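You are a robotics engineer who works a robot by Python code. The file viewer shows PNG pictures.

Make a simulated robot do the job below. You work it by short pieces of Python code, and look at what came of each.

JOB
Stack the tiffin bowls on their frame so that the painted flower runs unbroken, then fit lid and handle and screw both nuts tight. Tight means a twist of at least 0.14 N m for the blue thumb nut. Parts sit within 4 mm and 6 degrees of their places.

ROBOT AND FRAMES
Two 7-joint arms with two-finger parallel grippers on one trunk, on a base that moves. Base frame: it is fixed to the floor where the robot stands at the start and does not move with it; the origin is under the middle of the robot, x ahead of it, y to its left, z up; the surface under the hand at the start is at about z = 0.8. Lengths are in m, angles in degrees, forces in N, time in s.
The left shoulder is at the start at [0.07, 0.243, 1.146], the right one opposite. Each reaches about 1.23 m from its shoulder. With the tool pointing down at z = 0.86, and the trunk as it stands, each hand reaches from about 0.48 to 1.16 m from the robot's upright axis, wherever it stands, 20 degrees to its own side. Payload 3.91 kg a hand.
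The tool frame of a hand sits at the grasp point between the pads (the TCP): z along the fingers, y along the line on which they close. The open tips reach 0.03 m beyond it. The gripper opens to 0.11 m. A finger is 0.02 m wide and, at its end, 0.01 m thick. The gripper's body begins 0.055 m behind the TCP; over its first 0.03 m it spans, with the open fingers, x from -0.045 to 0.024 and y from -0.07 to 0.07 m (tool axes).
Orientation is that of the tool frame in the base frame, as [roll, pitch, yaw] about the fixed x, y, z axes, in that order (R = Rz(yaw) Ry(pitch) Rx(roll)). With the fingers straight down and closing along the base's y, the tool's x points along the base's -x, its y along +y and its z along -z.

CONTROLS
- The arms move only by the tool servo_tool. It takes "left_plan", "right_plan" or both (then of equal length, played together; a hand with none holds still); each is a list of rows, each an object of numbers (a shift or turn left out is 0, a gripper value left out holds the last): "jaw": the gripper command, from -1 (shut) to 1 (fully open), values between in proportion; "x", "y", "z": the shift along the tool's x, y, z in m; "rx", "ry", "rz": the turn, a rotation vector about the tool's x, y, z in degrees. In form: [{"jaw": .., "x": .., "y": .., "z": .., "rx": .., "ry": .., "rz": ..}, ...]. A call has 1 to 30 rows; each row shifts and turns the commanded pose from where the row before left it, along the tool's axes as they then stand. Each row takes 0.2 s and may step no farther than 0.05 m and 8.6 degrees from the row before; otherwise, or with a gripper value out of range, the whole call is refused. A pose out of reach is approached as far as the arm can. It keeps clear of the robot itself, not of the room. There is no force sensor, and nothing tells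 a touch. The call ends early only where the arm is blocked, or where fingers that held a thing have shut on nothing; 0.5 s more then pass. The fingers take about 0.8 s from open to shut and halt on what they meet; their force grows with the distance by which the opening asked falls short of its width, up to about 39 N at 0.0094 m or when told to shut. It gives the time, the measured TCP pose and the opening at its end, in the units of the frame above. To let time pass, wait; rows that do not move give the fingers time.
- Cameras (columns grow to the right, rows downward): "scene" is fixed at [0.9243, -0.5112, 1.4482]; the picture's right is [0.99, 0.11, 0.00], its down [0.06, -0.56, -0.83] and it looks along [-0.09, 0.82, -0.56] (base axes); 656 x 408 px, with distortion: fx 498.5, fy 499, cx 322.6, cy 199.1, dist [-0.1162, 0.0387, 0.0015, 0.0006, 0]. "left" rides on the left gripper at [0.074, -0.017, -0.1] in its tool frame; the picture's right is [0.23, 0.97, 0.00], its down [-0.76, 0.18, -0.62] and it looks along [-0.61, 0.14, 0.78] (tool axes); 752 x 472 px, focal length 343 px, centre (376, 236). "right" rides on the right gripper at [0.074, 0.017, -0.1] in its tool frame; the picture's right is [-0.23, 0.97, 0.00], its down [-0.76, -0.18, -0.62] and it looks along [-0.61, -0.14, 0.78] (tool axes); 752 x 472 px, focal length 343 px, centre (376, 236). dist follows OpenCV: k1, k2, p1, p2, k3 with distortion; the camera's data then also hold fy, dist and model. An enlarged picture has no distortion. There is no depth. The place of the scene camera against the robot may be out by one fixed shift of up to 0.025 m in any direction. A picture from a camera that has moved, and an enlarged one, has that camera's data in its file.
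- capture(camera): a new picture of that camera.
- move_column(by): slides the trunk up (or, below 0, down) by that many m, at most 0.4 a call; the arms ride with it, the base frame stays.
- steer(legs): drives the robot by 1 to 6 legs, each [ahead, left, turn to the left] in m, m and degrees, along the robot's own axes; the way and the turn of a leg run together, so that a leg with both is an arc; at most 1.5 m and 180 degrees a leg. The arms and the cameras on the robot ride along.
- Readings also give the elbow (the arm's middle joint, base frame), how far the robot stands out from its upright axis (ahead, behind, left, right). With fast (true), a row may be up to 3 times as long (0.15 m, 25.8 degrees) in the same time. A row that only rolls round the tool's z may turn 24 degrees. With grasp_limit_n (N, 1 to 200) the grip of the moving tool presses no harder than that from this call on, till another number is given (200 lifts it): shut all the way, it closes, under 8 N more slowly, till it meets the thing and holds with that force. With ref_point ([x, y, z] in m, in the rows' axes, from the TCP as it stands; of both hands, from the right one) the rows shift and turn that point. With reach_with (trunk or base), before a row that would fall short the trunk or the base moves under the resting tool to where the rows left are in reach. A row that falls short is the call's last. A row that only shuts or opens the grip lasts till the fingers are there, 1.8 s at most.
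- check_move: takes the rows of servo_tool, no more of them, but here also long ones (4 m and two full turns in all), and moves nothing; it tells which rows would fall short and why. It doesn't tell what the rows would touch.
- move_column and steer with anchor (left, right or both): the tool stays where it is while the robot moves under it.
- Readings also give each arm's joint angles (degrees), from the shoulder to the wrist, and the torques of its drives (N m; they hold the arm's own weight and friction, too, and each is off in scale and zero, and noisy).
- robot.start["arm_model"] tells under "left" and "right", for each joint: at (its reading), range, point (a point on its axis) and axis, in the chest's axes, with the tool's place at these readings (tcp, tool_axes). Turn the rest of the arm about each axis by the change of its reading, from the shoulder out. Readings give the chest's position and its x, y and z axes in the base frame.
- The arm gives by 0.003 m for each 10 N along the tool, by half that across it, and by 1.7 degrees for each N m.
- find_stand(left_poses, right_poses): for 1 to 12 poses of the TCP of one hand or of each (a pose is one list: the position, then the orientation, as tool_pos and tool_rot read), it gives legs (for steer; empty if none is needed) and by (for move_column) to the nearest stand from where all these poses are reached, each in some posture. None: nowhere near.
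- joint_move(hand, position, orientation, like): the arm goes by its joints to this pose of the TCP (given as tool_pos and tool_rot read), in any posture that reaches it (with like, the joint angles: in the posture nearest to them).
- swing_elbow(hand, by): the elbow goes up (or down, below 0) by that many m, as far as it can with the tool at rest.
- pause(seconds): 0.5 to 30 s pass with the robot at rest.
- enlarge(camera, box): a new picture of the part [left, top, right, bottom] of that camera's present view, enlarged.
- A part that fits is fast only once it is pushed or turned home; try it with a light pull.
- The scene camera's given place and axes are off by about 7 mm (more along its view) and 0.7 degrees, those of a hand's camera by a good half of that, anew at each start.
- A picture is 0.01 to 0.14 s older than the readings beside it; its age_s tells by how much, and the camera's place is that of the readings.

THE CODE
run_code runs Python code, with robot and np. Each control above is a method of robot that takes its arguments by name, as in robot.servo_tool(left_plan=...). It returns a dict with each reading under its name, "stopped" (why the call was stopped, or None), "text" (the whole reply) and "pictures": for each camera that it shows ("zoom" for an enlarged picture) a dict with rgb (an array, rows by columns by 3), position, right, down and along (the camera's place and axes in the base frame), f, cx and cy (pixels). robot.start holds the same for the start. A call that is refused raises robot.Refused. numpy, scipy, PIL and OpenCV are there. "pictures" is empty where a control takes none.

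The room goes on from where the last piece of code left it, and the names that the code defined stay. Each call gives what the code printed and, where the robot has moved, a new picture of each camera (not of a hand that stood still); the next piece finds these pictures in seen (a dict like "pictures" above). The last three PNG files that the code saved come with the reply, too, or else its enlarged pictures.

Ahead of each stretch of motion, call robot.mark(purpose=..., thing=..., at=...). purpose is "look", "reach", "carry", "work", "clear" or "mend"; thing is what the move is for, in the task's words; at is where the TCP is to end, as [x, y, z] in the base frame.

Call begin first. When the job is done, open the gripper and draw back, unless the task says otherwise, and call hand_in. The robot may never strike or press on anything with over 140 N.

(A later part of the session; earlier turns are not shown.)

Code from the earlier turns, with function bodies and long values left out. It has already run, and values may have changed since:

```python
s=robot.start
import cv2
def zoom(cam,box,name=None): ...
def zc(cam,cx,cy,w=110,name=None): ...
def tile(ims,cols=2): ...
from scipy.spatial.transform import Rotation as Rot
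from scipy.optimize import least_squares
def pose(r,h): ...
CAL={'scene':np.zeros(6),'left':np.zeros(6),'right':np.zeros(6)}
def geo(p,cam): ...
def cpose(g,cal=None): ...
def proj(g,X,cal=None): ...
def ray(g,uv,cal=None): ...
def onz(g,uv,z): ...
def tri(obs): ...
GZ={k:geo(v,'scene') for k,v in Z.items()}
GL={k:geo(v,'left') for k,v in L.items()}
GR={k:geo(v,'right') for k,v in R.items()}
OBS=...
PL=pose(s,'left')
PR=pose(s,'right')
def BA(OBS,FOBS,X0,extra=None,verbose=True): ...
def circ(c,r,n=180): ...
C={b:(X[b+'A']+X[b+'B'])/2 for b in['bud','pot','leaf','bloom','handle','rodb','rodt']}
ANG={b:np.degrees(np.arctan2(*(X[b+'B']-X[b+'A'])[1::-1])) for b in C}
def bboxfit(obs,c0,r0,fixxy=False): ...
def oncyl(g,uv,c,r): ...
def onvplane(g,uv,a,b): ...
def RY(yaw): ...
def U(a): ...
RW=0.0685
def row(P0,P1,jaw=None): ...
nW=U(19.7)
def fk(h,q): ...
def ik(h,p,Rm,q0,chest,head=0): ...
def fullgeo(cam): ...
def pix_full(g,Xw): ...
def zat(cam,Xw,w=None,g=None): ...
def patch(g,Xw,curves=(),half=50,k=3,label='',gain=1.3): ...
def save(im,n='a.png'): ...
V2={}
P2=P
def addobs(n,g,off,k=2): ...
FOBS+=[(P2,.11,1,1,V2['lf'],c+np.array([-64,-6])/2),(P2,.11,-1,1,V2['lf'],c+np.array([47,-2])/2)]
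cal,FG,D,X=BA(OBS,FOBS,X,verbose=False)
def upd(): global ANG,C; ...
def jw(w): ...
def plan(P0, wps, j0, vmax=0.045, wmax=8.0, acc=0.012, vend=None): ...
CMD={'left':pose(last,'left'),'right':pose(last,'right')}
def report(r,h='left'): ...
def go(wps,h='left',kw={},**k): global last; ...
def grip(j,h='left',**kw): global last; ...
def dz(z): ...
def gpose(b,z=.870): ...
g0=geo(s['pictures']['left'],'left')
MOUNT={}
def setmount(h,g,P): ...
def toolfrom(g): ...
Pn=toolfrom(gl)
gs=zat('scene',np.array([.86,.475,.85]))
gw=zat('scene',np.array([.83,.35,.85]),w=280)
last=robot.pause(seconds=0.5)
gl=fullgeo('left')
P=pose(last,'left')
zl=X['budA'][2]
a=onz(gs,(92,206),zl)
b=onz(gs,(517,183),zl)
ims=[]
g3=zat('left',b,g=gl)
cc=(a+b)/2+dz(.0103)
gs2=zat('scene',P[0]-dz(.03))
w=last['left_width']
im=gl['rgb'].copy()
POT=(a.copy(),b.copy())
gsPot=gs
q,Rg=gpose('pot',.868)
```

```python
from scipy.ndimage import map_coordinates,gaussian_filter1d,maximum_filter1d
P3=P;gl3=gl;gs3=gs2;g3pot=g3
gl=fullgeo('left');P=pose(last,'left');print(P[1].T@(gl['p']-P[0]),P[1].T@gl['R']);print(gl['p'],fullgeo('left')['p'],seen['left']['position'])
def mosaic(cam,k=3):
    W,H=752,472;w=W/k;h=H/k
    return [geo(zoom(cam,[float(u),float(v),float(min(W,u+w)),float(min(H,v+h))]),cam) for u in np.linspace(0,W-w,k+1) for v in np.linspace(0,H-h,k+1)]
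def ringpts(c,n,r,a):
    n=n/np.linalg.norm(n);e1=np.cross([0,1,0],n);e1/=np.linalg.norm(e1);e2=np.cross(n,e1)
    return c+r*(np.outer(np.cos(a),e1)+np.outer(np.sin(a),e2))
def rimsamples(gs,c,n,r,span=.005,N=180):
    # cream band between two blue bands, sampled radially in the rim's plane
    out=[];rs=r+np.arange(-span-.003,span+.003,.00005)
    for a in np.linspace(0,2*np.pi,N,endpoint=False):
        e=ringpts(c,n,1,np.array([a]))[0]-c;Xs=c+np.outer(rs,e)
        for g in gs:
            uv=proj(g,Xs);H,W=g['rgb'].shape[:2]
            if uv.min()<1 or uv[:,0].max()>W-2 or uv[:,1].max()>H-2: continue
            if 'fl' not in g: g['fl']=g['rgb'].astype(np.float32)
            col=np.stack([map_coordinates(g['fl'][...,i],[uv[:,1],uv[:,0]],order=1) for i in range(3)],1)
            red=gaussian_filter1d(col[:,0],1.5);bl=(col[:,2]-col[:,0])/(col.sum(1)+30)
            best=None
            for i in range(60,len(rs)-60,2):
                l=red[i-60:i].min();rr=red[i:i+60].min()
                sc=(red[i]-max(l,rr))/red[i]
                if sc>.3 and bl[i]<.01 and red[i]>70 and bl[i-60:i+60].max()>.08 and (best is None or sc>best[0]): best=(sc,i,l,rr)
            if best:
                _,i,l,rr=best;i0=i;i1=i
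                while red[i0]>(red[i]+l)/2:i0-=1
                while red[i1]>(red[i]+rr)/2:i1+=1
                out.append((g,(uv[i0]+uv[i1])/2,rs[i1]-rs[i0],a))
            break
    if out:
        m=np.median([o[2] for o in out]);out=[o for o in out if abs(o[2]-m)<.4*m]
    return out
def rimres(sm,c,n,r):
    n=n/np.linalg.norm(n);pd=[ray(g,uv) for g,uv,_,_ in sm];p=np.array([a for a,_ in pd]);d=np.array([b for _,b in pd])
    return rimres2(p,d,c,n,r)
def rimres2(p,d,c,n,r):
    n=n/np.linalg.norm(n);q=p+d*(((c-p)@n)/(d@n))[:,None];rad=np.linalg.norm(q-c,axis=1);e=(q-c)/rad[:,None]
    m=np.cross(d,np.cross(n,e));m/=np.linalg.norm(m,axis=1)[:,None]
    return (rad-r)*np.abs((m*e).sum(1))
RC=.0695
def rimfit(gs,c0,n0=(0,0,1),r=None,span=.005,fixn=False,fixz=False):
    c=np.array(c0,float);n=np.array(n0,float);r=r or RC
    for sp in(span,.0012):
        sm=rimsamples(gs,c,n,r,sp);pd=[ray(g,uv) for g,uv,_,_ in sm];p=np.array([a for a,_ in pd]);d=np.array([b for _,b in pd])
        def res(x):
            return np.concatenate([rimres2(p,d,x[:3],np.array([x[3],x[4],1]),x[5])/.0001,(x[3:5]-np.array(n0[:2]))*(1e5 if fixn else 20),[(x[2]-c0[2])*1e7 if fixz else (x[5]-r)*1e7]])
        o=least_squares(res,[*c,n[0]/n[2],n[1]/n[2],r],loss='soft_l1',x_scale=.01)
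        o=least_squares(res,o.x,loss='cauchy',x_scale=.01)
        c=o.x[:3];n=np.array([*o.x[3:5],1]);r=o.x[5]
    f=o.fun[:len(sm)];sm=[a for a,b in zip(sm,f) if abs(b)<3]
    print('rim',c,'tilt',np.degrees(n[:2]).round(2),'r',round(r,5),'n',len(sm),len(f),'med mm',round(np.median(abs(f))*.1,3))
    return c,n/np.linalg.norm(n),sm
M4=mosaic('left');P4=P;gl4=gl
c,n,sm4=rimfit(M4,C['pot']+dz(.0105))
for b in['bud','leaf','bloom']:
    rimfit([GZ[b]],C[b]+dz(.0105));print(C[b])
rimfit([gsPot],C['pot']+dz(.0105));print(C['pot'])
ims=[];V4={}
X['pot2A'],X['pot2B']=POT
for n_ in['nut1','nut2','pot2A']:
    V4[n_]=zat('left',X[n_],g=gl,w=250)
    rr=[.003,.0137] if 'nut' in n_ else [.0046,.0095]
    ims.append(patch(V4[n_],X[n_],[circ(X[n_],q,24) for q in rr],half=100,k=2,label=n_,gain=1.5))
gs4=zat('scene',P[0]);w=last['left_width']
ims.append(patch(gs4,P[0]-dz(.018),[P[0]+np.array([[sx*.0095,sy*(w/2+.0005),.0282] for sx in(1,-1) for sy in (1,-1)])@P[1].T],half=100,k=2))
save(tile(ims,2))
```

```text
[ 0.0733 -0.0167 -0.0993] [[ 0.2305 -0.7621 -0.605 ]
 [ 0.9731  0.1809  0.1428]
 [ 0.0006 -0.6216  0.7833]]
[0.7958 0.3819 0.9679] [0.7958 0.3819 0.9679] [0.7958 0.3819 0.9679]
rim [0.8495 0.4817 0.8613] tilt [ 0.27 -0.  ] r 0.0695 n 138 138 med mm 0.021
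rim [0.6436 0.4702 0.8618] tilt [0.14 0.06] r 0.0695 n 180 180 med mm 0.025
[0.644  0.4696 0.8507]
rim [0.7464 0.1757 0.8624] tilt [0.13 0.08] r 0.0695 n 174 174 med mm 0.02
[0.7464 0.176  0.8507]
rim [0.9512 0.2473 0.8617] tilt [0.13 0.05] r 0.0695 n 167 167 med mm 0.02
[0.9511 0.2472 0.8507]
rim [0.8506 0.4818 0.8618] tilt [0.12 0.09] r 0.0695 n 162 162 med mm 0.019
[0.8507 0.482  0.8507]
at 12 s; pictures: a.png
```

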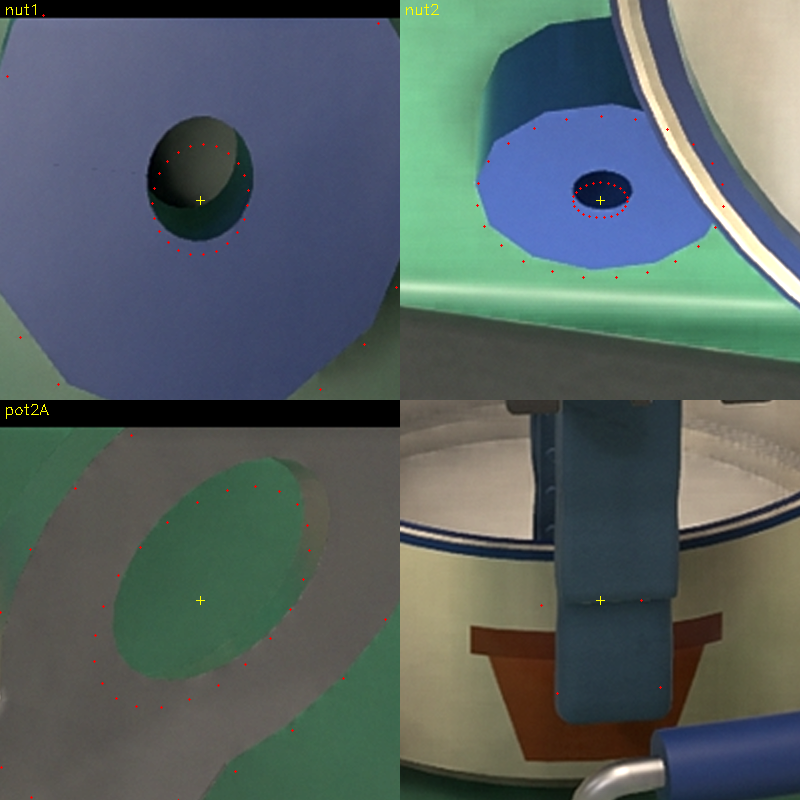

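```python
Rs=[PL[1].T@g0['R'],P2[1].T@V2['nut1']['R'],P3[1].T@gl3['R'],P4[1].T@gl4['R']]
Rm=Rot.from_matrix(Rs).mean().as_matrix();print(Rm)
MOUNT['left']=(np.array([.0736,-.017,-.0996]),Rm)
MOUNT['right']=(np.array([.0736,.017,-.0996]),np.diag([1,-1,1])@Rm@np.diag([-1,1,1]))
VIEWS={}
def mkview(name,h,Pread,gs):
    Pc=toolfrom(gs[0]);Pa=((Pread[0]+Pc[0])/2,Rot.from_matrix([Pread[1],Pc[1]]).mean().as_matrix())
    VIEWS[name]=Pa
    for g in gs: attach(g,name)
    return Pa
def attach(g,name):
    Pa=VIEWS[name];m=MOUNT[g['cam']];g['p']=Pa[0]+Pa[1]@m[0];g['R']=Pa[1]@m[1];g['view']=name;return g
mkview('L1','left',PL,list(GL.values()));mkview('R1','right',PR,list(GR.values()))
mkview('L3','left',P3,[V2['handleB3'],g3pot,gl3])
mkview('L2','left',P2,[g for k,g in V2.items() if g['cam']=='left' and k!='handleB3'])
mkview('L4','left',P4,list(V4.values())+M4+[gl4])
def vpose(name,cal=None):
    Pa=VIEWS[name];d=(cal or CAL).get(name)
    return Pa if d is None else (Pa[0]+d[:3],Rot.from_rotvec(d[3:]).as_matrix()@Pa[1])
def cpose(g,cal=None):
    c=(cal or CAL)[g['cam']];p,Rm=g['p'],g['R']
    if 'view' in g:
        Pa=vpose(g['view'],cal);m=MOUNT[g['cam']];p=Pa[0]+Pa[1]@m[0];Rm=Pa[1]@m[1]
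    return p+Rm@c[:3], Rm@Rot.from_rotvec(c[3:6]).as_matrix()
FO=[('L1' if f[0] is PL else 'R1' if f[0] is PR else 'L2',)+tuple(f[1:]) for f in FOBS]
# pixel observations noted earlier (computed with the former camera poses)
def oldproj(g,raw,Xw):
    return proj(dict(cam=g['cam'],p=raw[0],R=raw[1],f=g['f'],cx=g['cx'],cy=g['cy']),Xw)
def rawpose(name,Pread):
    Pa=VIEWS[name];Rc=Pa[1]@Pread[1].T@Pa[1];pc=2*Pa[0]-Pread[0];m=MOUNT['left'];return pc+Rc@m[0],Rc@m[1]
r3=rawpose('L3',P3);r4=rawpose('L4',P4);print(r4[0])
for n_,g,raw,off in[('handleB',V2['handleB3'],r3,(-35,-9)),('pot2B',g3pot,r3,(-28,-17)),('nut1',V4['nut1'],r4,(0,-21)),('nut2',V4['nut2'],r4,(2,-10)),('pot2A',V4['pot2A'],r4,(19,-28))]:
    OBS.append((n_,g,tuple(oldproj(g,raw,X[n_])+np.array(off)/2)))
OBS+=[('pot2A',gsPot,(92,206)),('pot2B',gsPot,(517,183))]
FO.append(('L3',.0313,1,1,gs3,proj(gs3,P3[0]-dz(.028))+np.array([-61,-30])/2))
RIMS=[]
def addrim(b,gs):
    c,n,sm=rimfit(gs,(X[b+'A']+X[b+'B'])/2+dz(.011));sm=sm[::max(1,len(sm)//30)]
    d=np.array([[(uv[0]-g['cx'])/g['f'],(uv[1]-g['cy'])/g['f'],1] for g,uv,_,_ in sm]);RIMS.append((b,gs[0],d/np.linalg.norm(d,axis=1)[:,None]))
for b in['bud','leaf','bloom','pot']: addrim(b,[GZ[b]]);addrim(b,[GL[b]])
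addrim('pot2',[gsPot]);addrim('pot2',M4);addrim('pot2',[gl3])
HR=.011
def BA2(verbose=True):
    global FG,D,RC,HR
    names=sorted({o[0] for o in OBS});vs=sorted({g['view'] for _,g,_ in OBS+RIMS if 'view' in g}|{f[0] for f in FO});ks=['scene','left','right']+vs;n0=6*len(ks)
    def unpack(x):
        return {k:x[6*i:6*i+6] for i,k in enumerate(ks)},x[n0:n0+3],x[n0+3:n0+6],{n:x[n0+6+3*i:n0+9+3*i] for i,n in enumerate(names)}
    def res(x):
        cal,f,(D,RC,HR),X=unpack(x);r=[];cp={}
        def cam(g):
            k=g.get('view',g['cam'])
            if k not in cp: cp[k]=cpose(g,cal)
            return cp[k]
        def pj(g,Xw):
            p,Rm=cam(g);d=(Xw-p)@Rm;return np.array([g['cx']+g['f']*d[0]/d[2],g['cy']+g['f']*d[1]/d[2]]),d[2]
        for n,g,uv in OBS:
            q,z=pj(g,X[n]);sg=np.hypot(.7,g['f']/z*(.0004 if ('rodb' in n or n=='flower' or n=='knob') else .00015));r+=list((q-uv)/sg)
        for v,w,sx,sy,g,uv in FO:
            P=vpose(v,cal);q,z=pj(g,P[0]+P[1]@np.array([sx*f[0],sy*(w/2+f[1]),f[2]]));r+=list((q-uv)/np.hypot(1,g['f']/z*.0002))
        for b,g,d in RIMS:
            p,Rm=cam(g);r+=list(rimres2(np.tile(p,(len(d),1)),d@Rm.T,(X[b+'A']+X[b+'B'])/2+dz(HR),np.array([0,0,1.]),RC)/.00015)
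        r+=list(cal['scene'][:3]/.015)+list(cal['scene'][3:]/.012)
        for h in('left','right'): r+=list(cal[h][:3]/.003)+list(cal[h][3:]/.006)
        for v in vs: r+=list(cal[v][:3]/.0005)+list(cal[v][3:]/.0016)
        r+=[(f[0]-.01)/.001,f[1]/.0005,(f[2]-.03)/.002]
        for b in['bud','pot','pot2','leaf','bloom','handle','rodb']:
            r+=[(np.linalg.norm(X[b+'A']-X[b+'B'])-D)/.00005,(X[b+'A'][2]-X[b+'B'][2])/.00005]
        for b in['pot','pot2','leaf','bloom']: r+=[(X[b+'A'][2]-X['budA'][2])/.00005]
        r+=[(X['nut1'][2]-X['nut2'][2])/.0001,(X['rodtA'][2]-X['rodtB'][2])/.00005]
        for e in 'AB': r+=list((X['rodt'+e][:2]-X['rodb'+e][:2])/.0001)
        return np.array(r)
    x0=np.concatenate([CAL.get(k,np.zeros(6)) for k in ks]+[FG,[D,RC,HR]]+[X[n] for n in names])
    o=least_squares(res,x0,x_scale=.01,loss='soft_l1',max_nfev=25)
    cal,FG,(D,RC,HR),Xn=unpack(o.x);CAL.update(cal);X.update(Xn);sd=np.sqrt(np.diag(np.linalg.inv(o.jac.T@o.jac)))
    print('cost',2*o.cost,len(o.fun)-len(o.x),FG,D,RC,HR,sd[n0:n0+6])
    for i,k in enumerate(ks): print(k,cal[k],sd[6*i:6*i+6])
    if verbose:
        for i,n in enumerate(names): print(n,X[n],sd[n0+6+3*i:n0+9+3*i])
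        print([(OBS[i//2][0],OBS[i//2][1].get('view'),round(v,1)) for i,v in enumerate(o.fun[:2*len(OBS)]) if abs(v)>1.5],np.round(o.fun[2*len(OBS):2*len(OBS)+2*len(FO)],1))
BA2();upd()
C['pot']=(X['pot2A']+X['pot2B'])/2
Pt=vpose('L4');print('lugs in tool',Pt[1].T@(X['pot2A']-Pt[0]),Pt[1].T@(X['pot2B']-Pt[0]),Pt[0],Rot.from_matrix(Pt[1]).as_euler('xyz',degrees=True))
```

```text
[[ 0.228  -0.7609 -0.6075]
 [ 0.9737  0.178   0.1425]
 [-0.0003 -0.624   0.7814]]
[0.7958 0.3819 0.9679]
rim [0.6436 0.4702 0.8618] tilt [0.14 0.06] r 0.0695 n 180 180 med mm 0.024
rim [0.6434 0.4693 0.8613] tilt [0.18 0.06] r 0.0695 n 140 140 med mm 0.025
rim [0.7464 0.1757 0.8624] tilt [0.13 0.07] r 0.0695 n 174 174 med mm 0.019
rim [0.7467 0.1756 0.8609] tilt [0.16 0.03] r 0.0695 n 111 111 med mm 0.023
rim [0.9512 0.2473 0.8617] tilt [0.13 0.06] r 0.0695 n 167 167 med mm 0.019
rim [0.9514 0.2476 0.8605] tilt [ 0.12 -0.01] r 0.0695 n 88 88 med mm 0.019
rim [0.8486 0.5415 0.8613] tilt [0.13 0.05] r 0.0695 n 180 180 med mm 0.022
rim [0.8482 0.5413 0.8609] tilt [ 0.14 -0.03] r 0.0695 n 180 180 med mm 0.023
rim [0.8506 0.4818 0.8618] tilt [0.13 0.09] r 0.0695 n 162 162 med mm 0.019
rim [0.8497 0.4816 0.8616] tilt [ 0.2  -0.06] r 0.0695 n 138 138 med mm 0.02
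rim [0.8504 0.4804 0.8623] tilt [0.31 0.16] r 0.0695 n 118 119 med mm 0.025
cost 88.00238134993967 466 [0.0097 0.0009 0.0286] 0.1662934476674869 0.06929949075704486 0.011056274407957149 [0.0001 0.0002 0.0019 0.0003 0.0001 0.0001]
scene [ 0.0139  0.0083 -0.003  -0.0029  0.0078  0.0075] [0.0011 0.0016 0.0018 0.0003 0.001  0.0007]
left [-0.0001 -0.0045 -0.0009 -0.0008  0.0002  0.0008] [0.0002 0.0012 0.0015 0.0011 0.0013 0.0011]
right [ 0.0023 -0.0001  0.0022 -0.0057 -0.0046 -0.0036] [0.0004 0.0013 0.0015 0.003  0.0022 0.0023]
L1 [ 0.0002 -0.0001 -0.0002 -0.0005  0.0009  0.    ] [0.0004 0.0004 0.0004 0.0011 0.0011 0.001 ]
L2 [-0.0008 -0.0001 -0.0001  0.0004 -0.0003  0.0003] [0.0004 0.0004 0.0004 0.0013 0.0012 0.001 ]
L3 [-0.0001  0.0006 -0.0004  0.0012 -0.     -0.0009] [0.0004 0.0004 0.0003 0.0016 0.0013 0.0014]
L4 [ 0.0006 -0.0004  0.0003 -0.0009 -0.0007  0.0005] [0.0004 0.0004 0.0004 0.0013 0.0013 0.0013]
R1 [-0.      0.0001  0.0003 -0.0003 -0.0001 -0.0002] [0.0005 0.0005 0.0005 0.0016 0.0016 0.0015]
bloomA [0.8686 0.2364 0.8516] [0.0004 0.0004 0.0019]
bloomB [1.0336 0.2571 0.8517] [0.0006 0.0005 0.0019]
budA [0.5688 0.4344 0.8516] [0.0004 0.0005 0.0019]
budB [0.7203 0.5028 0.8516] [0.0004 0.0004 0.0019]
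flower [0.9557 0.1768 0.8361] [0.0007 0.0014 0.0023]
handleA [0.8222 0.3397 0.8076] [0.0004 0.0004 0.0019]
handleB [0.9791 0.3946 0.8076] [0.0005 0.0005 0.0019]
knob [0.6843 0.3185 0.8395] [0.0007 0.0006 0.002 ]
leafA [0.6742 0.135  0.8516] [0.0004 0.0005 0.0019]
leafB [0.8194 0.2161 0.8516] [0.0004 0.0004 0.0019]
nut1 [0.8053 0.3974 0.8175] [0.0004 0.0004 0.0019]
nut2 [0.9566 0.4502 0.8175] [0.0005 0.0005 0.0019]
pot2A [0.7692 0.4648 0.8516] [0.0004 0.0004 0.0019]
pot2B [0.9324 0.4972 0.8516] [0.0005 0.0005 0.0019]
potA [0.7673 0.5238 0.8516] [0.0004 0.0005 0.0019]
potB [0.9305 0.556  0.8516] [0.0005 0.0006 0.0019]
rodbA [ 1.0532 -0.051   0.8077] [0.0009 0.0007 0.002 ]
rodbB [0.9973 0.1056 0.8077] [0.0007 0.0006 0.002 ]
rodtA [ 1.0532 -0.051   1.0609] [0.0009 0.0007 0.002 ]
rodtB [0.9972 0.1056 1.0609] [0.0007 0.0006 0.002 ]
[('budA', None, np.float64(-1.6)), ('rodtA', None, np.float64(2.2)), ('potA', 'L1', np.float64(-1.7)), ('leafA', 'L1', np.float64(2.8))] [ 0.1 -0.3 -0.   0.1 -0.3 -0.2 -0.  -1.4 -0.3  0.1  0.5 -0.1 -0.4 -1.3  0.3  1.3  0.3  0.3 -0.3  0.1  1.7 -1.  -0.4 -1.   0.5 -0.1  0.3 -0.1  0.3 -0.6]
lugs in tool [0.0837 0.0694 0.0176] [-0.0826  0.0695  0.0174] [0.8649 0.4129 0.8688] [ 179.7022   -0.0513 -168.7965]
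at 12 s; pictures: none, as the robot has not moved
```

```python
def rollout(P0,rows):
    out=[];p,Rm=P0
    for r in rows:
        p=p+Rm@np.array([r['x'],r['y'],r['z']]);Rm=Rm@Rot.from_rotvec([r['rx'],r['ry'],r['rz']],degrees=True).as_matrix();out.append((p,Rm))
    return out
def rodclear(wps):
    rows,_=plan(CMD['left'],wps,-1,vend=.006);o=[]
    for p,Rm in rollout(CMD['left'],rows):
        c=p+Rm@np.array([0,RW,.064]);o.append(round(1000*min(max(np.linalg.norm((c-X[n])[:2])-.074,c[2]-1.062) for n in('rodtA','rodtB'))))
    return o
YF=ANG['rodt'];RF=RY(YF);qf=C['rodt']-RW*U(YF-90)
CMD['left']=(np.array([.8646,.4140,.8684]),CMD['left'][1])
q=CMD['left'][0]
def at(q,z): return np.array([q[0],q[1],z])
wps=[(at(q,.97),CMD['left'][1],None,.05),(np.array([.925,.19,1.142]),RY(140),None,.08),(at(qf,1.142),RF,None,.025),(at(qf,1.089),RF,None,0)]
print(rodclear(wps),qf,YF)
robot.mark(purpose='reach',thing='bowl with the painted pot',at=q.tolist())
grip(-1)
if 0.0002<last['left_width']<0.008:
    robot.mark(purpose='carry',thing='bowl with the painted pot',at=at(qf,.871).tolist())
    go(wps,vend=.006)
```

```text
[329, 329, 327, 311, 284, 245, 204, 163, 121, 80, 33, 16, 16, 16, 14, 8, 9, 9, 9] [0.9607 0.0042 1.0609] 109.67246280181426
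t 12.5 stop None pos [0.8646 0.4129 0.8688] [179.9, 0.0, -168.8] w 0.0041 err mm [ 0.  -1.1  0.4] deg [ 0.1   0.02 -0.1 ]
  q [47.2, 58.6, -58.7, 101.8, 67.9, -87.6, 48.8] tau [37.1, 23.4, 15.21, 3.69, -0.17, 0.33, 0.16] elbow [0.4371, 0.6878, 1.0989]
19 rows
t 17.5 stop None pos [0.9597 0.0019 1.0877] [179.8, -0.1, 109.8] w 0.0041 err mm [-1.  -2.3 -1.3] deg [ 0.16 -0.15  0.13]
  q [79.2, 24.4, -75.9, 90.9, 79.5, -99.3, -5.9] tau [57.46, 2.31, 17.02, 1.2, -0.29, 0.33, 0.16] elbow [0.6996, 0.4348, 1.2102]
at 18 s; pictures: scene, left
```

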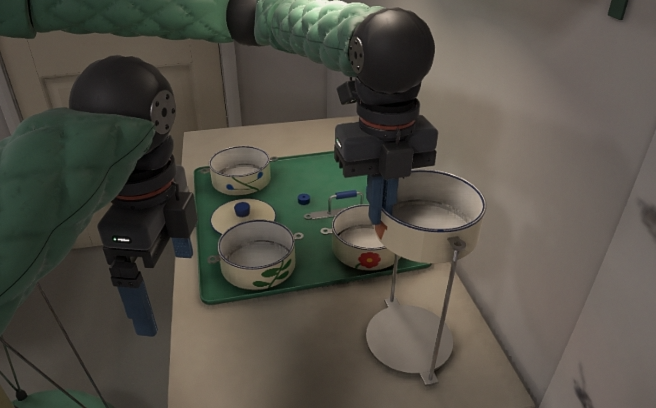

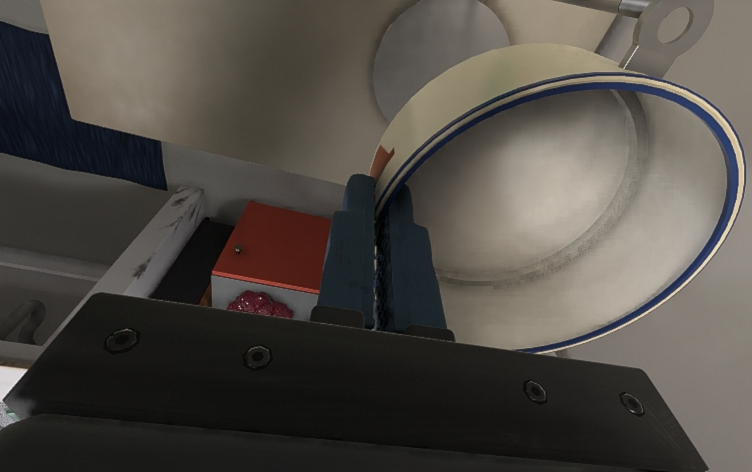

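```python
NV=[4]
def newview(gs,h='left'):
    NV[0]+=1;name=h[0].upper()+str(NV[0]);mkview(name,h,pose(last,h),gs);return name
def rodcurves(n):
    t=X[n];return [circ(t-dz(d),.003,14) for d in(.003,.02)]+[circ(t,.002,10)]
def held_bowl():
    global H
    gl=fullgeo('left');M=mosaic('left');v=newview([gl]+M);P=VIEWS[v]
    c0=P[0]+P[1]@np.array([0,RW,.0065])
    cl,nl,_=rimfit(M,c0,span=.004)
    gs=zat('scene',c0,w=135);cs,ns,_=rimfit([gs],cl,nl/nl[2],span=.004)
    print('rim in tool',P[1].T@(cl-P[0]),np.degrees(P[1].T@nl)[:2],'target',C['rodt'])
    e=P[1][:,0]-nl*(nl@P[1][:,0]);hB=cl+e*D/2-nl*HR;hA=cs-e*D/2-ns*HR
    gB=attach(zoom2('left',[560,0,752,120]),v);gA=zat('scene',hA)
    H=dict(v=v,M=M,gs=gs,cl=cl,nl=nl,cs=cs,ns=ns,hA=hA,hB=hB,gA=gA,gB=gB,gl=gl)
    print('hA',hA,'hB',hB,'pxB',proj(gB,hB))
    im=np.clip(gB['rgb']*1.5,0,255).astype(np.uint8)
    for c in [circ(hB,.0045,24),circ(hB,.0095,24)]+rodcurves('rodtB'):
        for q in proj(gB,c): cv2.circle(im,(int(round(q[0])),int(round(q[1]))),1,(255,0,0),-1)
    save(tile([patch(gA,hA,[circ(hA,.0045,24),circ(hA,.0095,24)]+rodcurves('rodtA'),half=120,k=3,gain=1.7),im]))
def zoom2(cam,box): return geo(zoom(cam,box),cam)
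held_bowl()
```

```text
rim [1.0238 0.0254 1.0827] tilt [-0.12  0.04] r 0.0693 n 101 101 med mm 0.017
rim [1.0247 0.0242 1.0829] tilt [-0.07  0.07] r 0.0693 n 131 131 med mm 0.018
rim in tool [0.     0.0677 0.0053] [0.1543 0.0834] target [1.0252 0.0273 1.0609]
hA [ 1.0529 -0.0541  1.0719] hB [0.9957 0.1036 1.0715] pxB [440.4737  96.9048]
at 18 s; pictures: a.png
```

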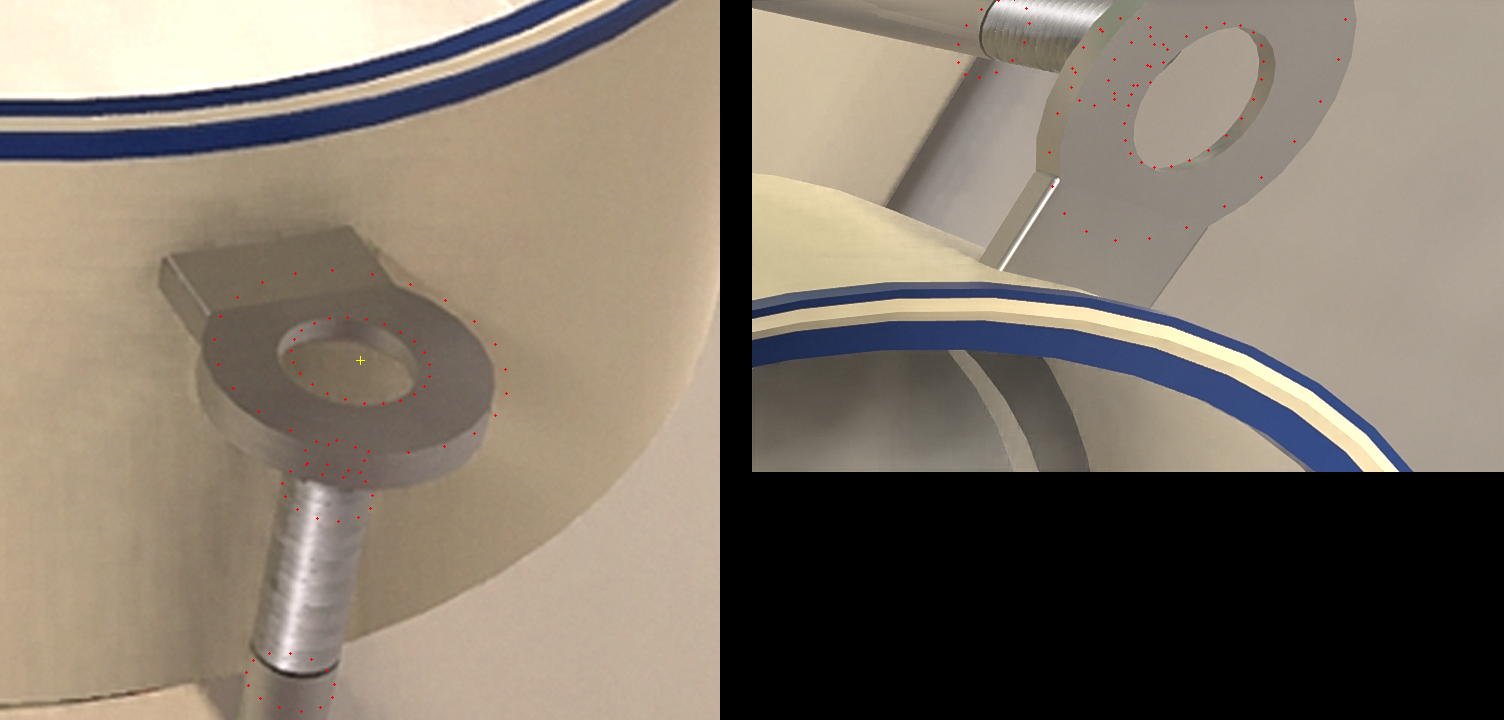

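```python
def holes(offA,uvB,uvRodB=None):
    sh=H['cs']-H['cl']
    a=onz(H['gA'],proj(H['gA'],H['hA'])+np.array(offA)/3,H['hA'][2]);b=onz(H['gB'],uvB,H['hB'][2])+sh
    print('A err',(a-X['rodtA'])*1000,'B err',(b-X['rodtB'])*1000,'D',np.linalg.norm(a-b))
    if uvRodB is not None: print('rod B seen',(onz(H['gB'],uvRodB,1.0405-sh[2])+sh-X['rodtB'])*1000)
    d=C['rodt']-(a+b)/2;d[2]=0;dy=YF-np.degrees(np.arctan2(*(b-a)[1::-1]));print(d*1000,dy)
    return (a+b)/2,d,dy
c,d,dy=holes((-12,3),(452,98),(247,25))
gb=attach(zoom2('left',[480,0,680,125]),H['v']);im=np.clip(gb['rgb']*1.5,0,255).astype(np.uint8)
for z_ in np.linspace(.81,1.04,12):
    for q in proj(gb,circ(at(X['rodtB'],z_)-(H['cs']-H['cl']),.003,12)): cv2.circle(im,(int(round(q[0])),int(round(q[1]))),1,(255,0,0),-1)
gb2=zat('scene',C['rodb'],w=160);im2=gb2['rgb'].copy()
for n_ in('rodbA','rodbB'):
  for z_ in np.linspace(0,.1,6):
    for q in proj(gb2,circ(X[n_]+dz(z_),.003,8)): cv2.circle(im2,(int(round(q[0])),int(round(q[1]))),1,(255,0,0),-1)
save(tile([im,im2]))
```

```text
A err [-1.1732 -3.4802 11.071 ] B err [ 0.1703 -2.7055 10.859 ] D 0.16652709438446545
rod B seen [  0.8225  -0.1174 -20.3538]
[0.5014 3.0928 0.    ] 0.52503309694508
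at 18 s; pictures: a.png
```

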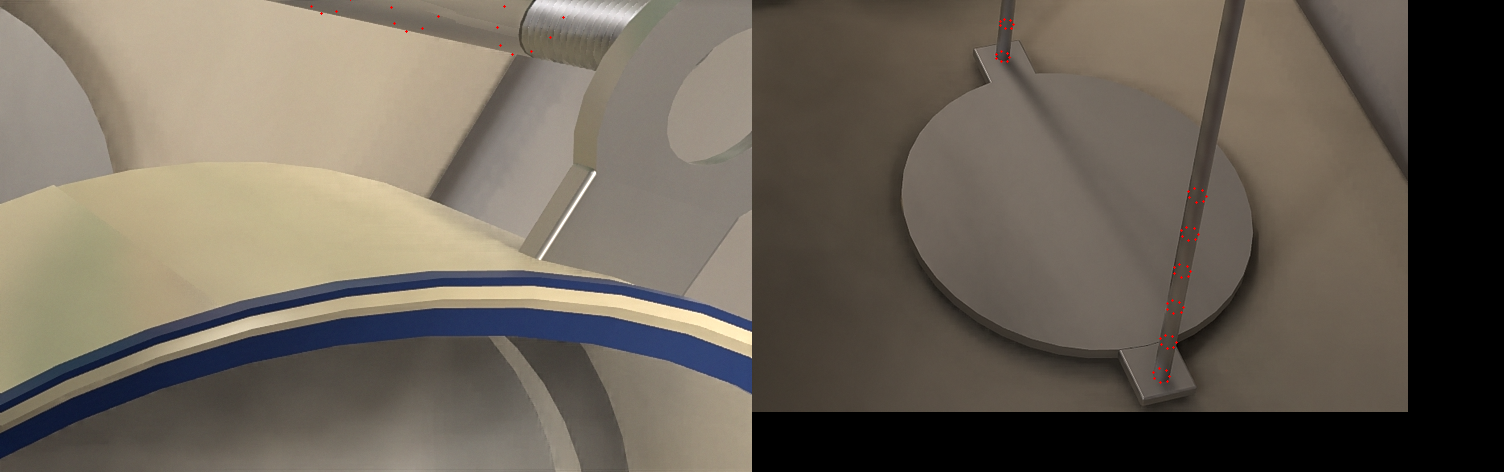

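```python
def corrected(c,d,dy,h='left'):
    Rz=Rot.from_euler('z',dy,degrees=True).as_matrix();p=CMD[h][0]
    return c+Rz@(p-c)+d,Rz@CMD[h][1]
p,Rm=corrected(c,d+[.0002,0,0],dy)
go([(p-dz(.003),Rm,None,.001),(p-dz(.006),Rm,None,0)],acc=.002)
held_bowl()
```

```text
3 rows
t 18.6 stop None pos [0.9608 0.0056 1.0807] [180.0, -0.1, 110.2] w 0.0041 err mm [-0.8 -1.1 -2.3] deg [0.09 0.03 0.  ]
  q [78.9, 24.5, -76.0, 90.7, 79.4, -99.1, -5.8] tau [57.54, 2.69, 17.03, 0.53, -0.27, 0.15, 0.22] elbow [0.6999, 0.4318, 1.2055]
rim [1.0244 0.0285 1.0758] tilt [0.04 0.06] r 0.0693 n 103 104 med mm 0.016
rim [1.0258 0.0283 1.0757] tilt [0.2  0.05] r 0.0693 n 130 130 med mm 0.019
rim in tool [0.     0.0678 0.0054] [0.1707 0.0413] target [1.0252 0.0273 1.0609]
hA [ 1.0545 -0.0498  1.0647] hB [0.9957 0.1065 1.0646] pxB [440.0965  97.3526]
at 19 s; pictures: scene, left, a.png
```

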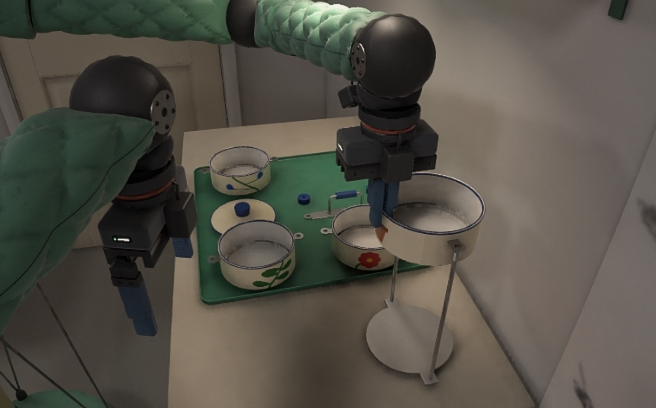

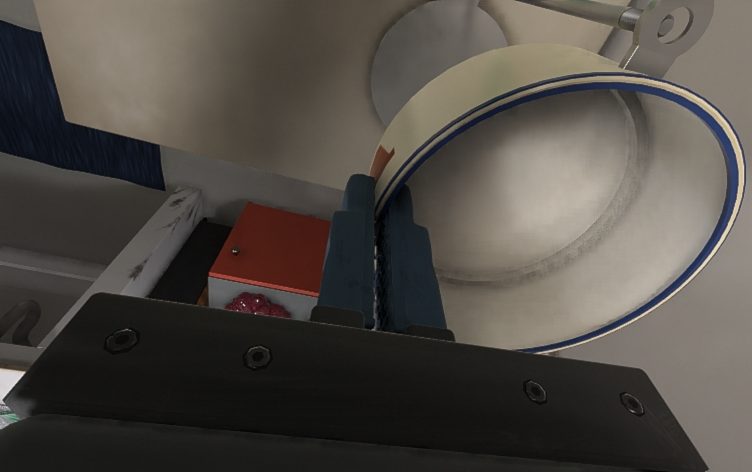

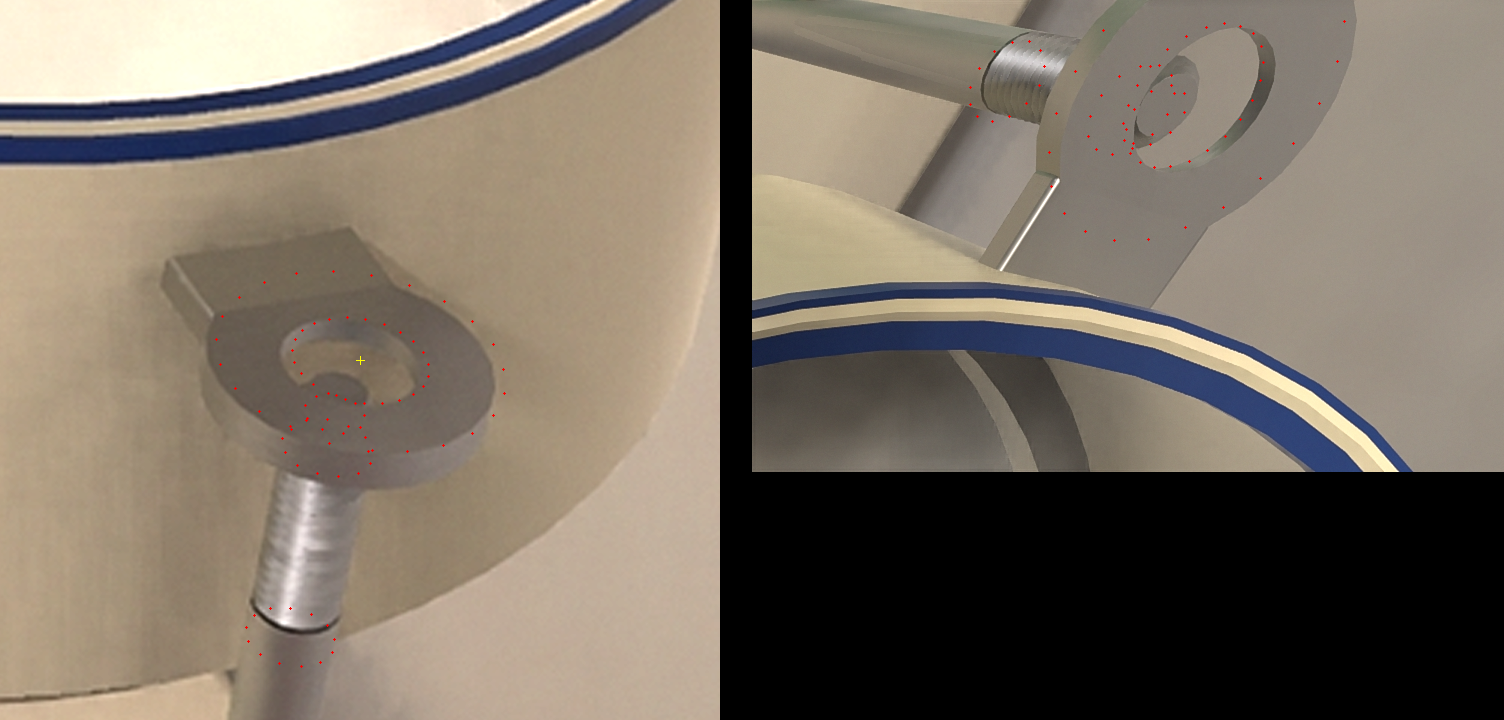

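```python
OBS.append(('rodtB',H['gB'],(415,103)));H1=H
p,Rm=CMD['left'];p=p-.0008*nW
ALIGN=(p.copy(),Rm.copy())
go([(p-dz(.004),Rm,None,.001),(p-dz(.204),Rm,None,0)],acc=.004,vmax=.022)
def rim_both(n=None):
    gl=fullgeo('left');M=mosaic('left');v=newview([gl]+M);P=VIEWS[v];c0=P[0]+P[1]@np.array([0,.068,.0055])
    cl,nl,_=rimfit(M,c0,span=.004);gs=zat('scene',c0-dz(.015),w=135);cs,ns,_=rimfit([gs],cl,nl/nl[2],span=.004)
    print('rim in tool',P[1].T@(cl-P[0]),np.degrees(P[1].T@nl)[:2],'target',C['rodt'])
    ims=[patch(zat('scene',X[n]),X[n],rodcurves(n) if 't' in n else [circ(X[n],.003,12)],half=68,k=3,gain=1.6,label=n) for n in('rodtA','rodbA')]
    save(np.hstack([np.clip(gs['rgb'][:408]*1.5,0,255).astype(np.uint8)]+ims));return cs,ns
cs,ns=rim_both()
```

```text
14 rows
t 21.7 stop None pos [0.9597 0.0066 0.8762] [179.9, -0.2, 110.2] w 0.0041 err mm [-1.2  0.1 -2.8] deg [ 0.22 -0.02  0.  ]
  q [68.4, 23.7, -82.4, 85.6, 69.8, -86.9, -8.7] tau [55.4, 3.84, 15.91, 3.96, -0.22, 0.07, 0.23] elbow [0.6748, 0.4245, 1.1102]
rim [1.0239 0.0297 0.8711] tilt [-0.1  -0.04] r 0.0693 n 103 104 med mm 0.018
rim [1.0241 0.0287 0.872 ] tilt [-0.08 -0.04] r 0.0693 n 108 108 med mm 0.023
rim in tool [-0.0001  0.0678  0.0053] [0.1751 0.0258] target [1.0252 0.0273 1.0609]
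at 22 s; pictures: scene, left, a.png
```

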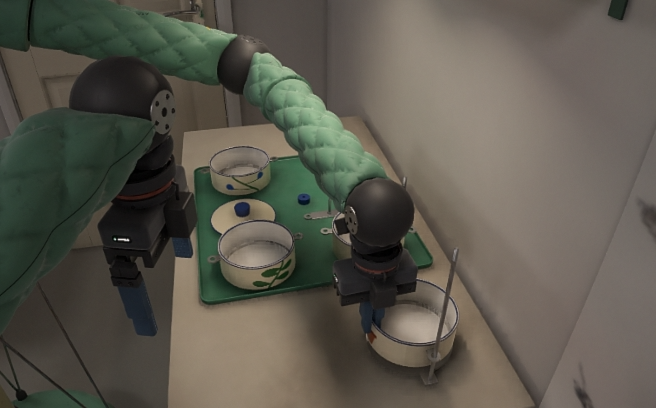

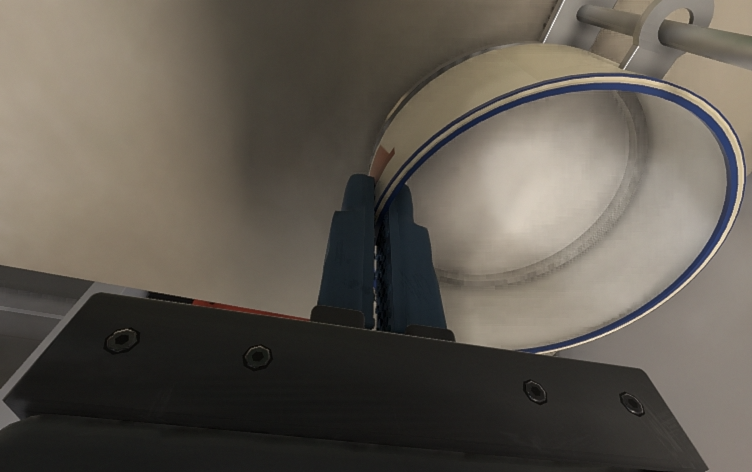

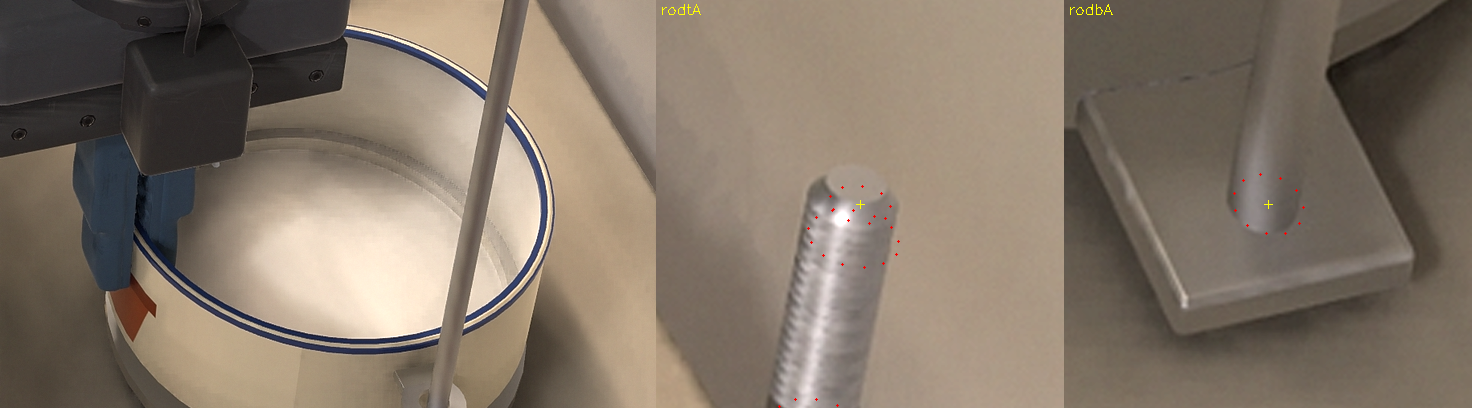

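```python
gA=zat('scene',X['rodtA']);uvA=proj(gA,X['rodtA'])+np.array([-3,-21])/3
robot.mark(purpose='carry',thing='bowl with the painted pot',at=[.9605,.0056,.870])
p,Rm=CMD['left'];go([(p+[.0006,-.0008,-.0068],Rm,None,0)],acc=.003)
cs,ns=rim_both()
robot.mark(purpose='clear',thing='bowl with the painted pot',at=[.9605,.0056,.92])
grip(jw(.028))
def bowlnow(b):
    g=zat('scene',C[b],w=125);c,n,_=rimfit([g],C[b]+dz(HR));print('shift',(c-C[b]-dz(HR))*1000);return c
c=bowlnow('leaf')
q,Rg=gpose('leaf',.870);p,Rm=CMD['left']
robot.mark(purpose='reach',thing='bowl with the painted leaves',at=q.tolist())
go([(at(p,.95),Rm,None,.035),(at(q,.95),Rg,None,.03),(at(q,.910),Rg,None,0)],vend=.008)
```

```text
3 rows
t 22.4 stop None pos [0.961  0.005  0.8715] [179.9, -0.2, 110.3] w 0.0041 err mm [-0.5 -0.7 -0.7] deg [ 0.22 -0.02  0.1 ]
  q [68.2, 23.4, -82.4, 85.0, 69.5, -86.7, -8.8] tau [51.82, 1.73, 13.44, 3.55, 0.08, 0.53, 0.15] elbow [0.6756, 0.4214, 1.1111]
rim [1.0247 0.0292 0.8664] tilt [-0.08 -0.1 ] r 0.0693 n 103 103 med mm 0.02
rim [1.0257 0.0279 0.8673] tilt [-0.03 -0.09] r 0.0693 n 109 109 med mm 0.019
rim in tool [-0.0001  0.0677  0.0053] [0.1597 0.0478] target [1.0252 0.0273 1.0609]
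t 23.2 stop None pos [0.9601 0.0051 0.8703] [179.8, -0.3, 110.3] w 0.0276 err mm [-1.4 -0.6 -1.9] deg [ 0.35 -0.08  0.1 ]
  q [68.1, 23.3, -82.5, 85.0, 69.4, -86.6, -8.8] tau [55.03, 3.13, 15.39, 3.62, -0.16, 0.25, 0.28] elbow [0.6775, 0.4233, 1.1093]
rim [0.7468 0.1754 0.8628] tilt [-0.01 -0.  ] r 0.0693 n 180 180 med mm 0.023
shift [ 0.027  -0.1833  0.1274]
19 rows
t 27.3 stop None pos [0.7807 0.1157 0.9093] [179.8, 0.2, -150.8] w 0.0276 err mm [ 0.5 -0.1 -0.7] deg [ 0.27 -0.08  0.01]
  q [56.0, 40.9, -71.4, 116.1, 64.6, -96.4, 98.6] tau [42.7, 9.7, 13.98, 5.08, -0.12, 0.22, 0.16] elbow [0.5618, 0.5702, 1.0616]
at 27 s; pictures: scene, left, a.png
```

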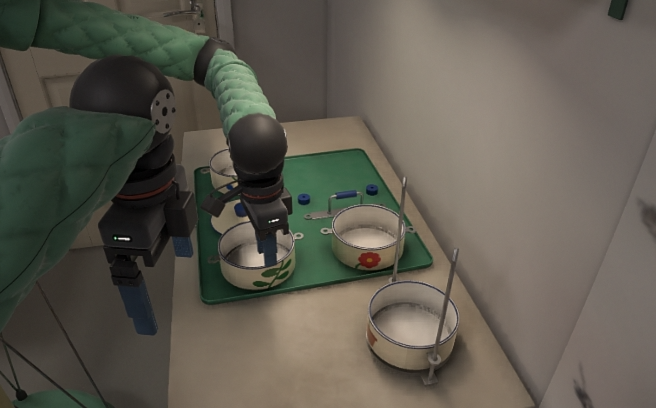

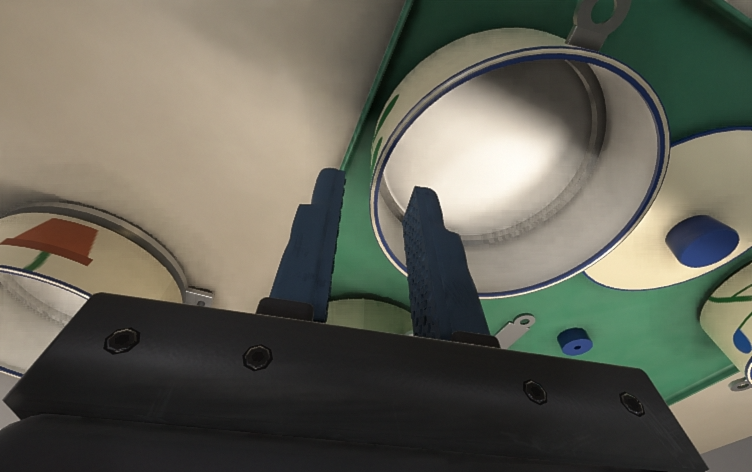

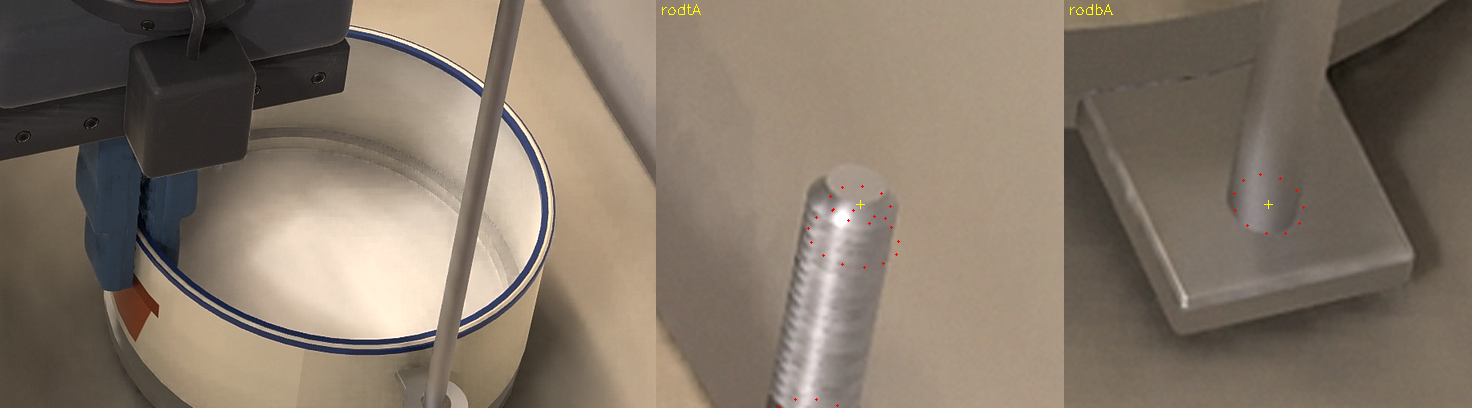

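```python
STACK=[]
def stacktop(z):
    g=zat('scene',at(C['rodt'],z-.015),w=135);c,n,_=rimfit([g],at(C['rodt'],z));return c,g
c,g=stacktop(.8673);STACK.append(c)
def hover_fit(b):
    gl=fullgeo('left');M=mosaic('left');v=newview([gl]+M);P=VIEWS[v]
    cl,nl,_=rimfit(M,C[b]+dz(HR));sh=C[b]+dz(HR)-cl
    print('view shift',sh*1000,'true-cmd',(P[0]+sh-CMD['left'][0])*1000);return P[0]+sh,sh
def take_bowl(b,mid):
    pt,sh=hover_fit(b)
    if np.linalg.norm(sh)>.003: print('moved?');return False
    q,Rg=gpose(b,.8687);q=q+.0005*U(ANG[b]+90);q=q+(CMD['left'][0]-pt)
    go([(q,Rg,None,0)],acc=.008,vend=.004);grip(-1)
    if not 0.002<last['left_width']<0.007: return False
    pf=ALIGN[0]
    wps=[(at(q,.97),Rg,None,.05)]+mid+[(at(pf,1.144),ALIGN[1],None,.025),(at(pf,1.086),ALIGN[1],None,0)]
    rc=rodclear(wps);print(rc)
    if min(rc)<6: return False
    robot.mark(purpose='carry',thing=NAME[b],at=at(pf,STACK[-1][2]+.056).tolist())
    go(wps,vend=.006);held_bowl();return True
NAME=dict(leaf='bowl with the painted leaves',bud='bowl with the painted buds',bloom='bowl with the painted bloom')
take_bowl('leaf',[(np.array([.84,.085,1.144]),RY(160),None,.07)])
```

```text
rim [1.0254 0.0275 0.8668] tilt [ 0.02 -0.03] r 0.0693 n 171 171 med mm 0.021
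rim [0.7466 0.1764 0.8631] tilt [ 0.04 -0.12] r 0.0693 n 158 158 med mm 0.02
view shift [ 0.211  -0.7726 -0.3831] true-cmd [ 0.3685 -0.7171 -1.6079]
5 rows
t 28.7 stop None pos [0.7785 0.1176 0.8695] [179.8, 0.3, -150.8] w 0.0276 err mm [-1.1  0.7 -0.8] deg [ 0.32 -0.16  0.01]
  q [54.4, 41.0, -73.4, 114.5, 62.2, -93.4, 97.7] tau [40.94, 10.46, 13.63, 6.16, -0.14, 0.32, 0.09] elbow [0.5551, 0.5721, 1.0543]
t 29.5 stop None pos [0.7784 0.1172 0.8692] [179.8, 0.2, -150.8] w 0.0039 err mm [-1.2  0.3 -1.1] deg [ 0.27 -0.08  0.01]
  q [54.3, 41.0, -73.4, 114.4, 62.2, -93.3, 97.7] tau [40.79, 10.83, 13.38, 5.6, -0.2, 0.24, 0.21] elbow [0.5573, 0.5717, 1.0522]
[187, 187, 186, 179, 165, 147, 128, 108, 86, 61, 35, 16, 18, 18, 18, 17, 14, 6, 6, 6, 6]
21 rows
t 34.2 stop None pos [0.9602 0.0032 1.0841] [179.9, -0.3, 110.3] w 0.0039 err mm [-0.7 -3.3 -1.9] deg [0.32 0.01 0.1 ]
  q [80.5, 24.7, -78.1, 90.9, 80.7, -97.9, -5.1] tau [57.18, 2.5, 16.86, 0.67, -0.31, 0.27, 0.17] elbow [0.6994, 0.4376, 1.2175]
rim [1.0234 0.0268 1.0783] tilt [ 0.1  -0.37] r 0.0693 n 103 103 med mm 0.015
rim [1.0241 0.0262 1.0783] tilt [ 0.14 -0.4 ] r 0.0693 n 129 129 med mm 0.016
rim in tool [0.0001 0.0677 0.0058] [-0.0667  0.0847] target [1.0252 0.0273 1.0609]
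hA [ 1.0528 -0.0517  1.0667] hB [0.9946 0.1049 1.0678] pxB [439.8921  94.61  ]
at 34 s; pictures: scene, left, a.png
```

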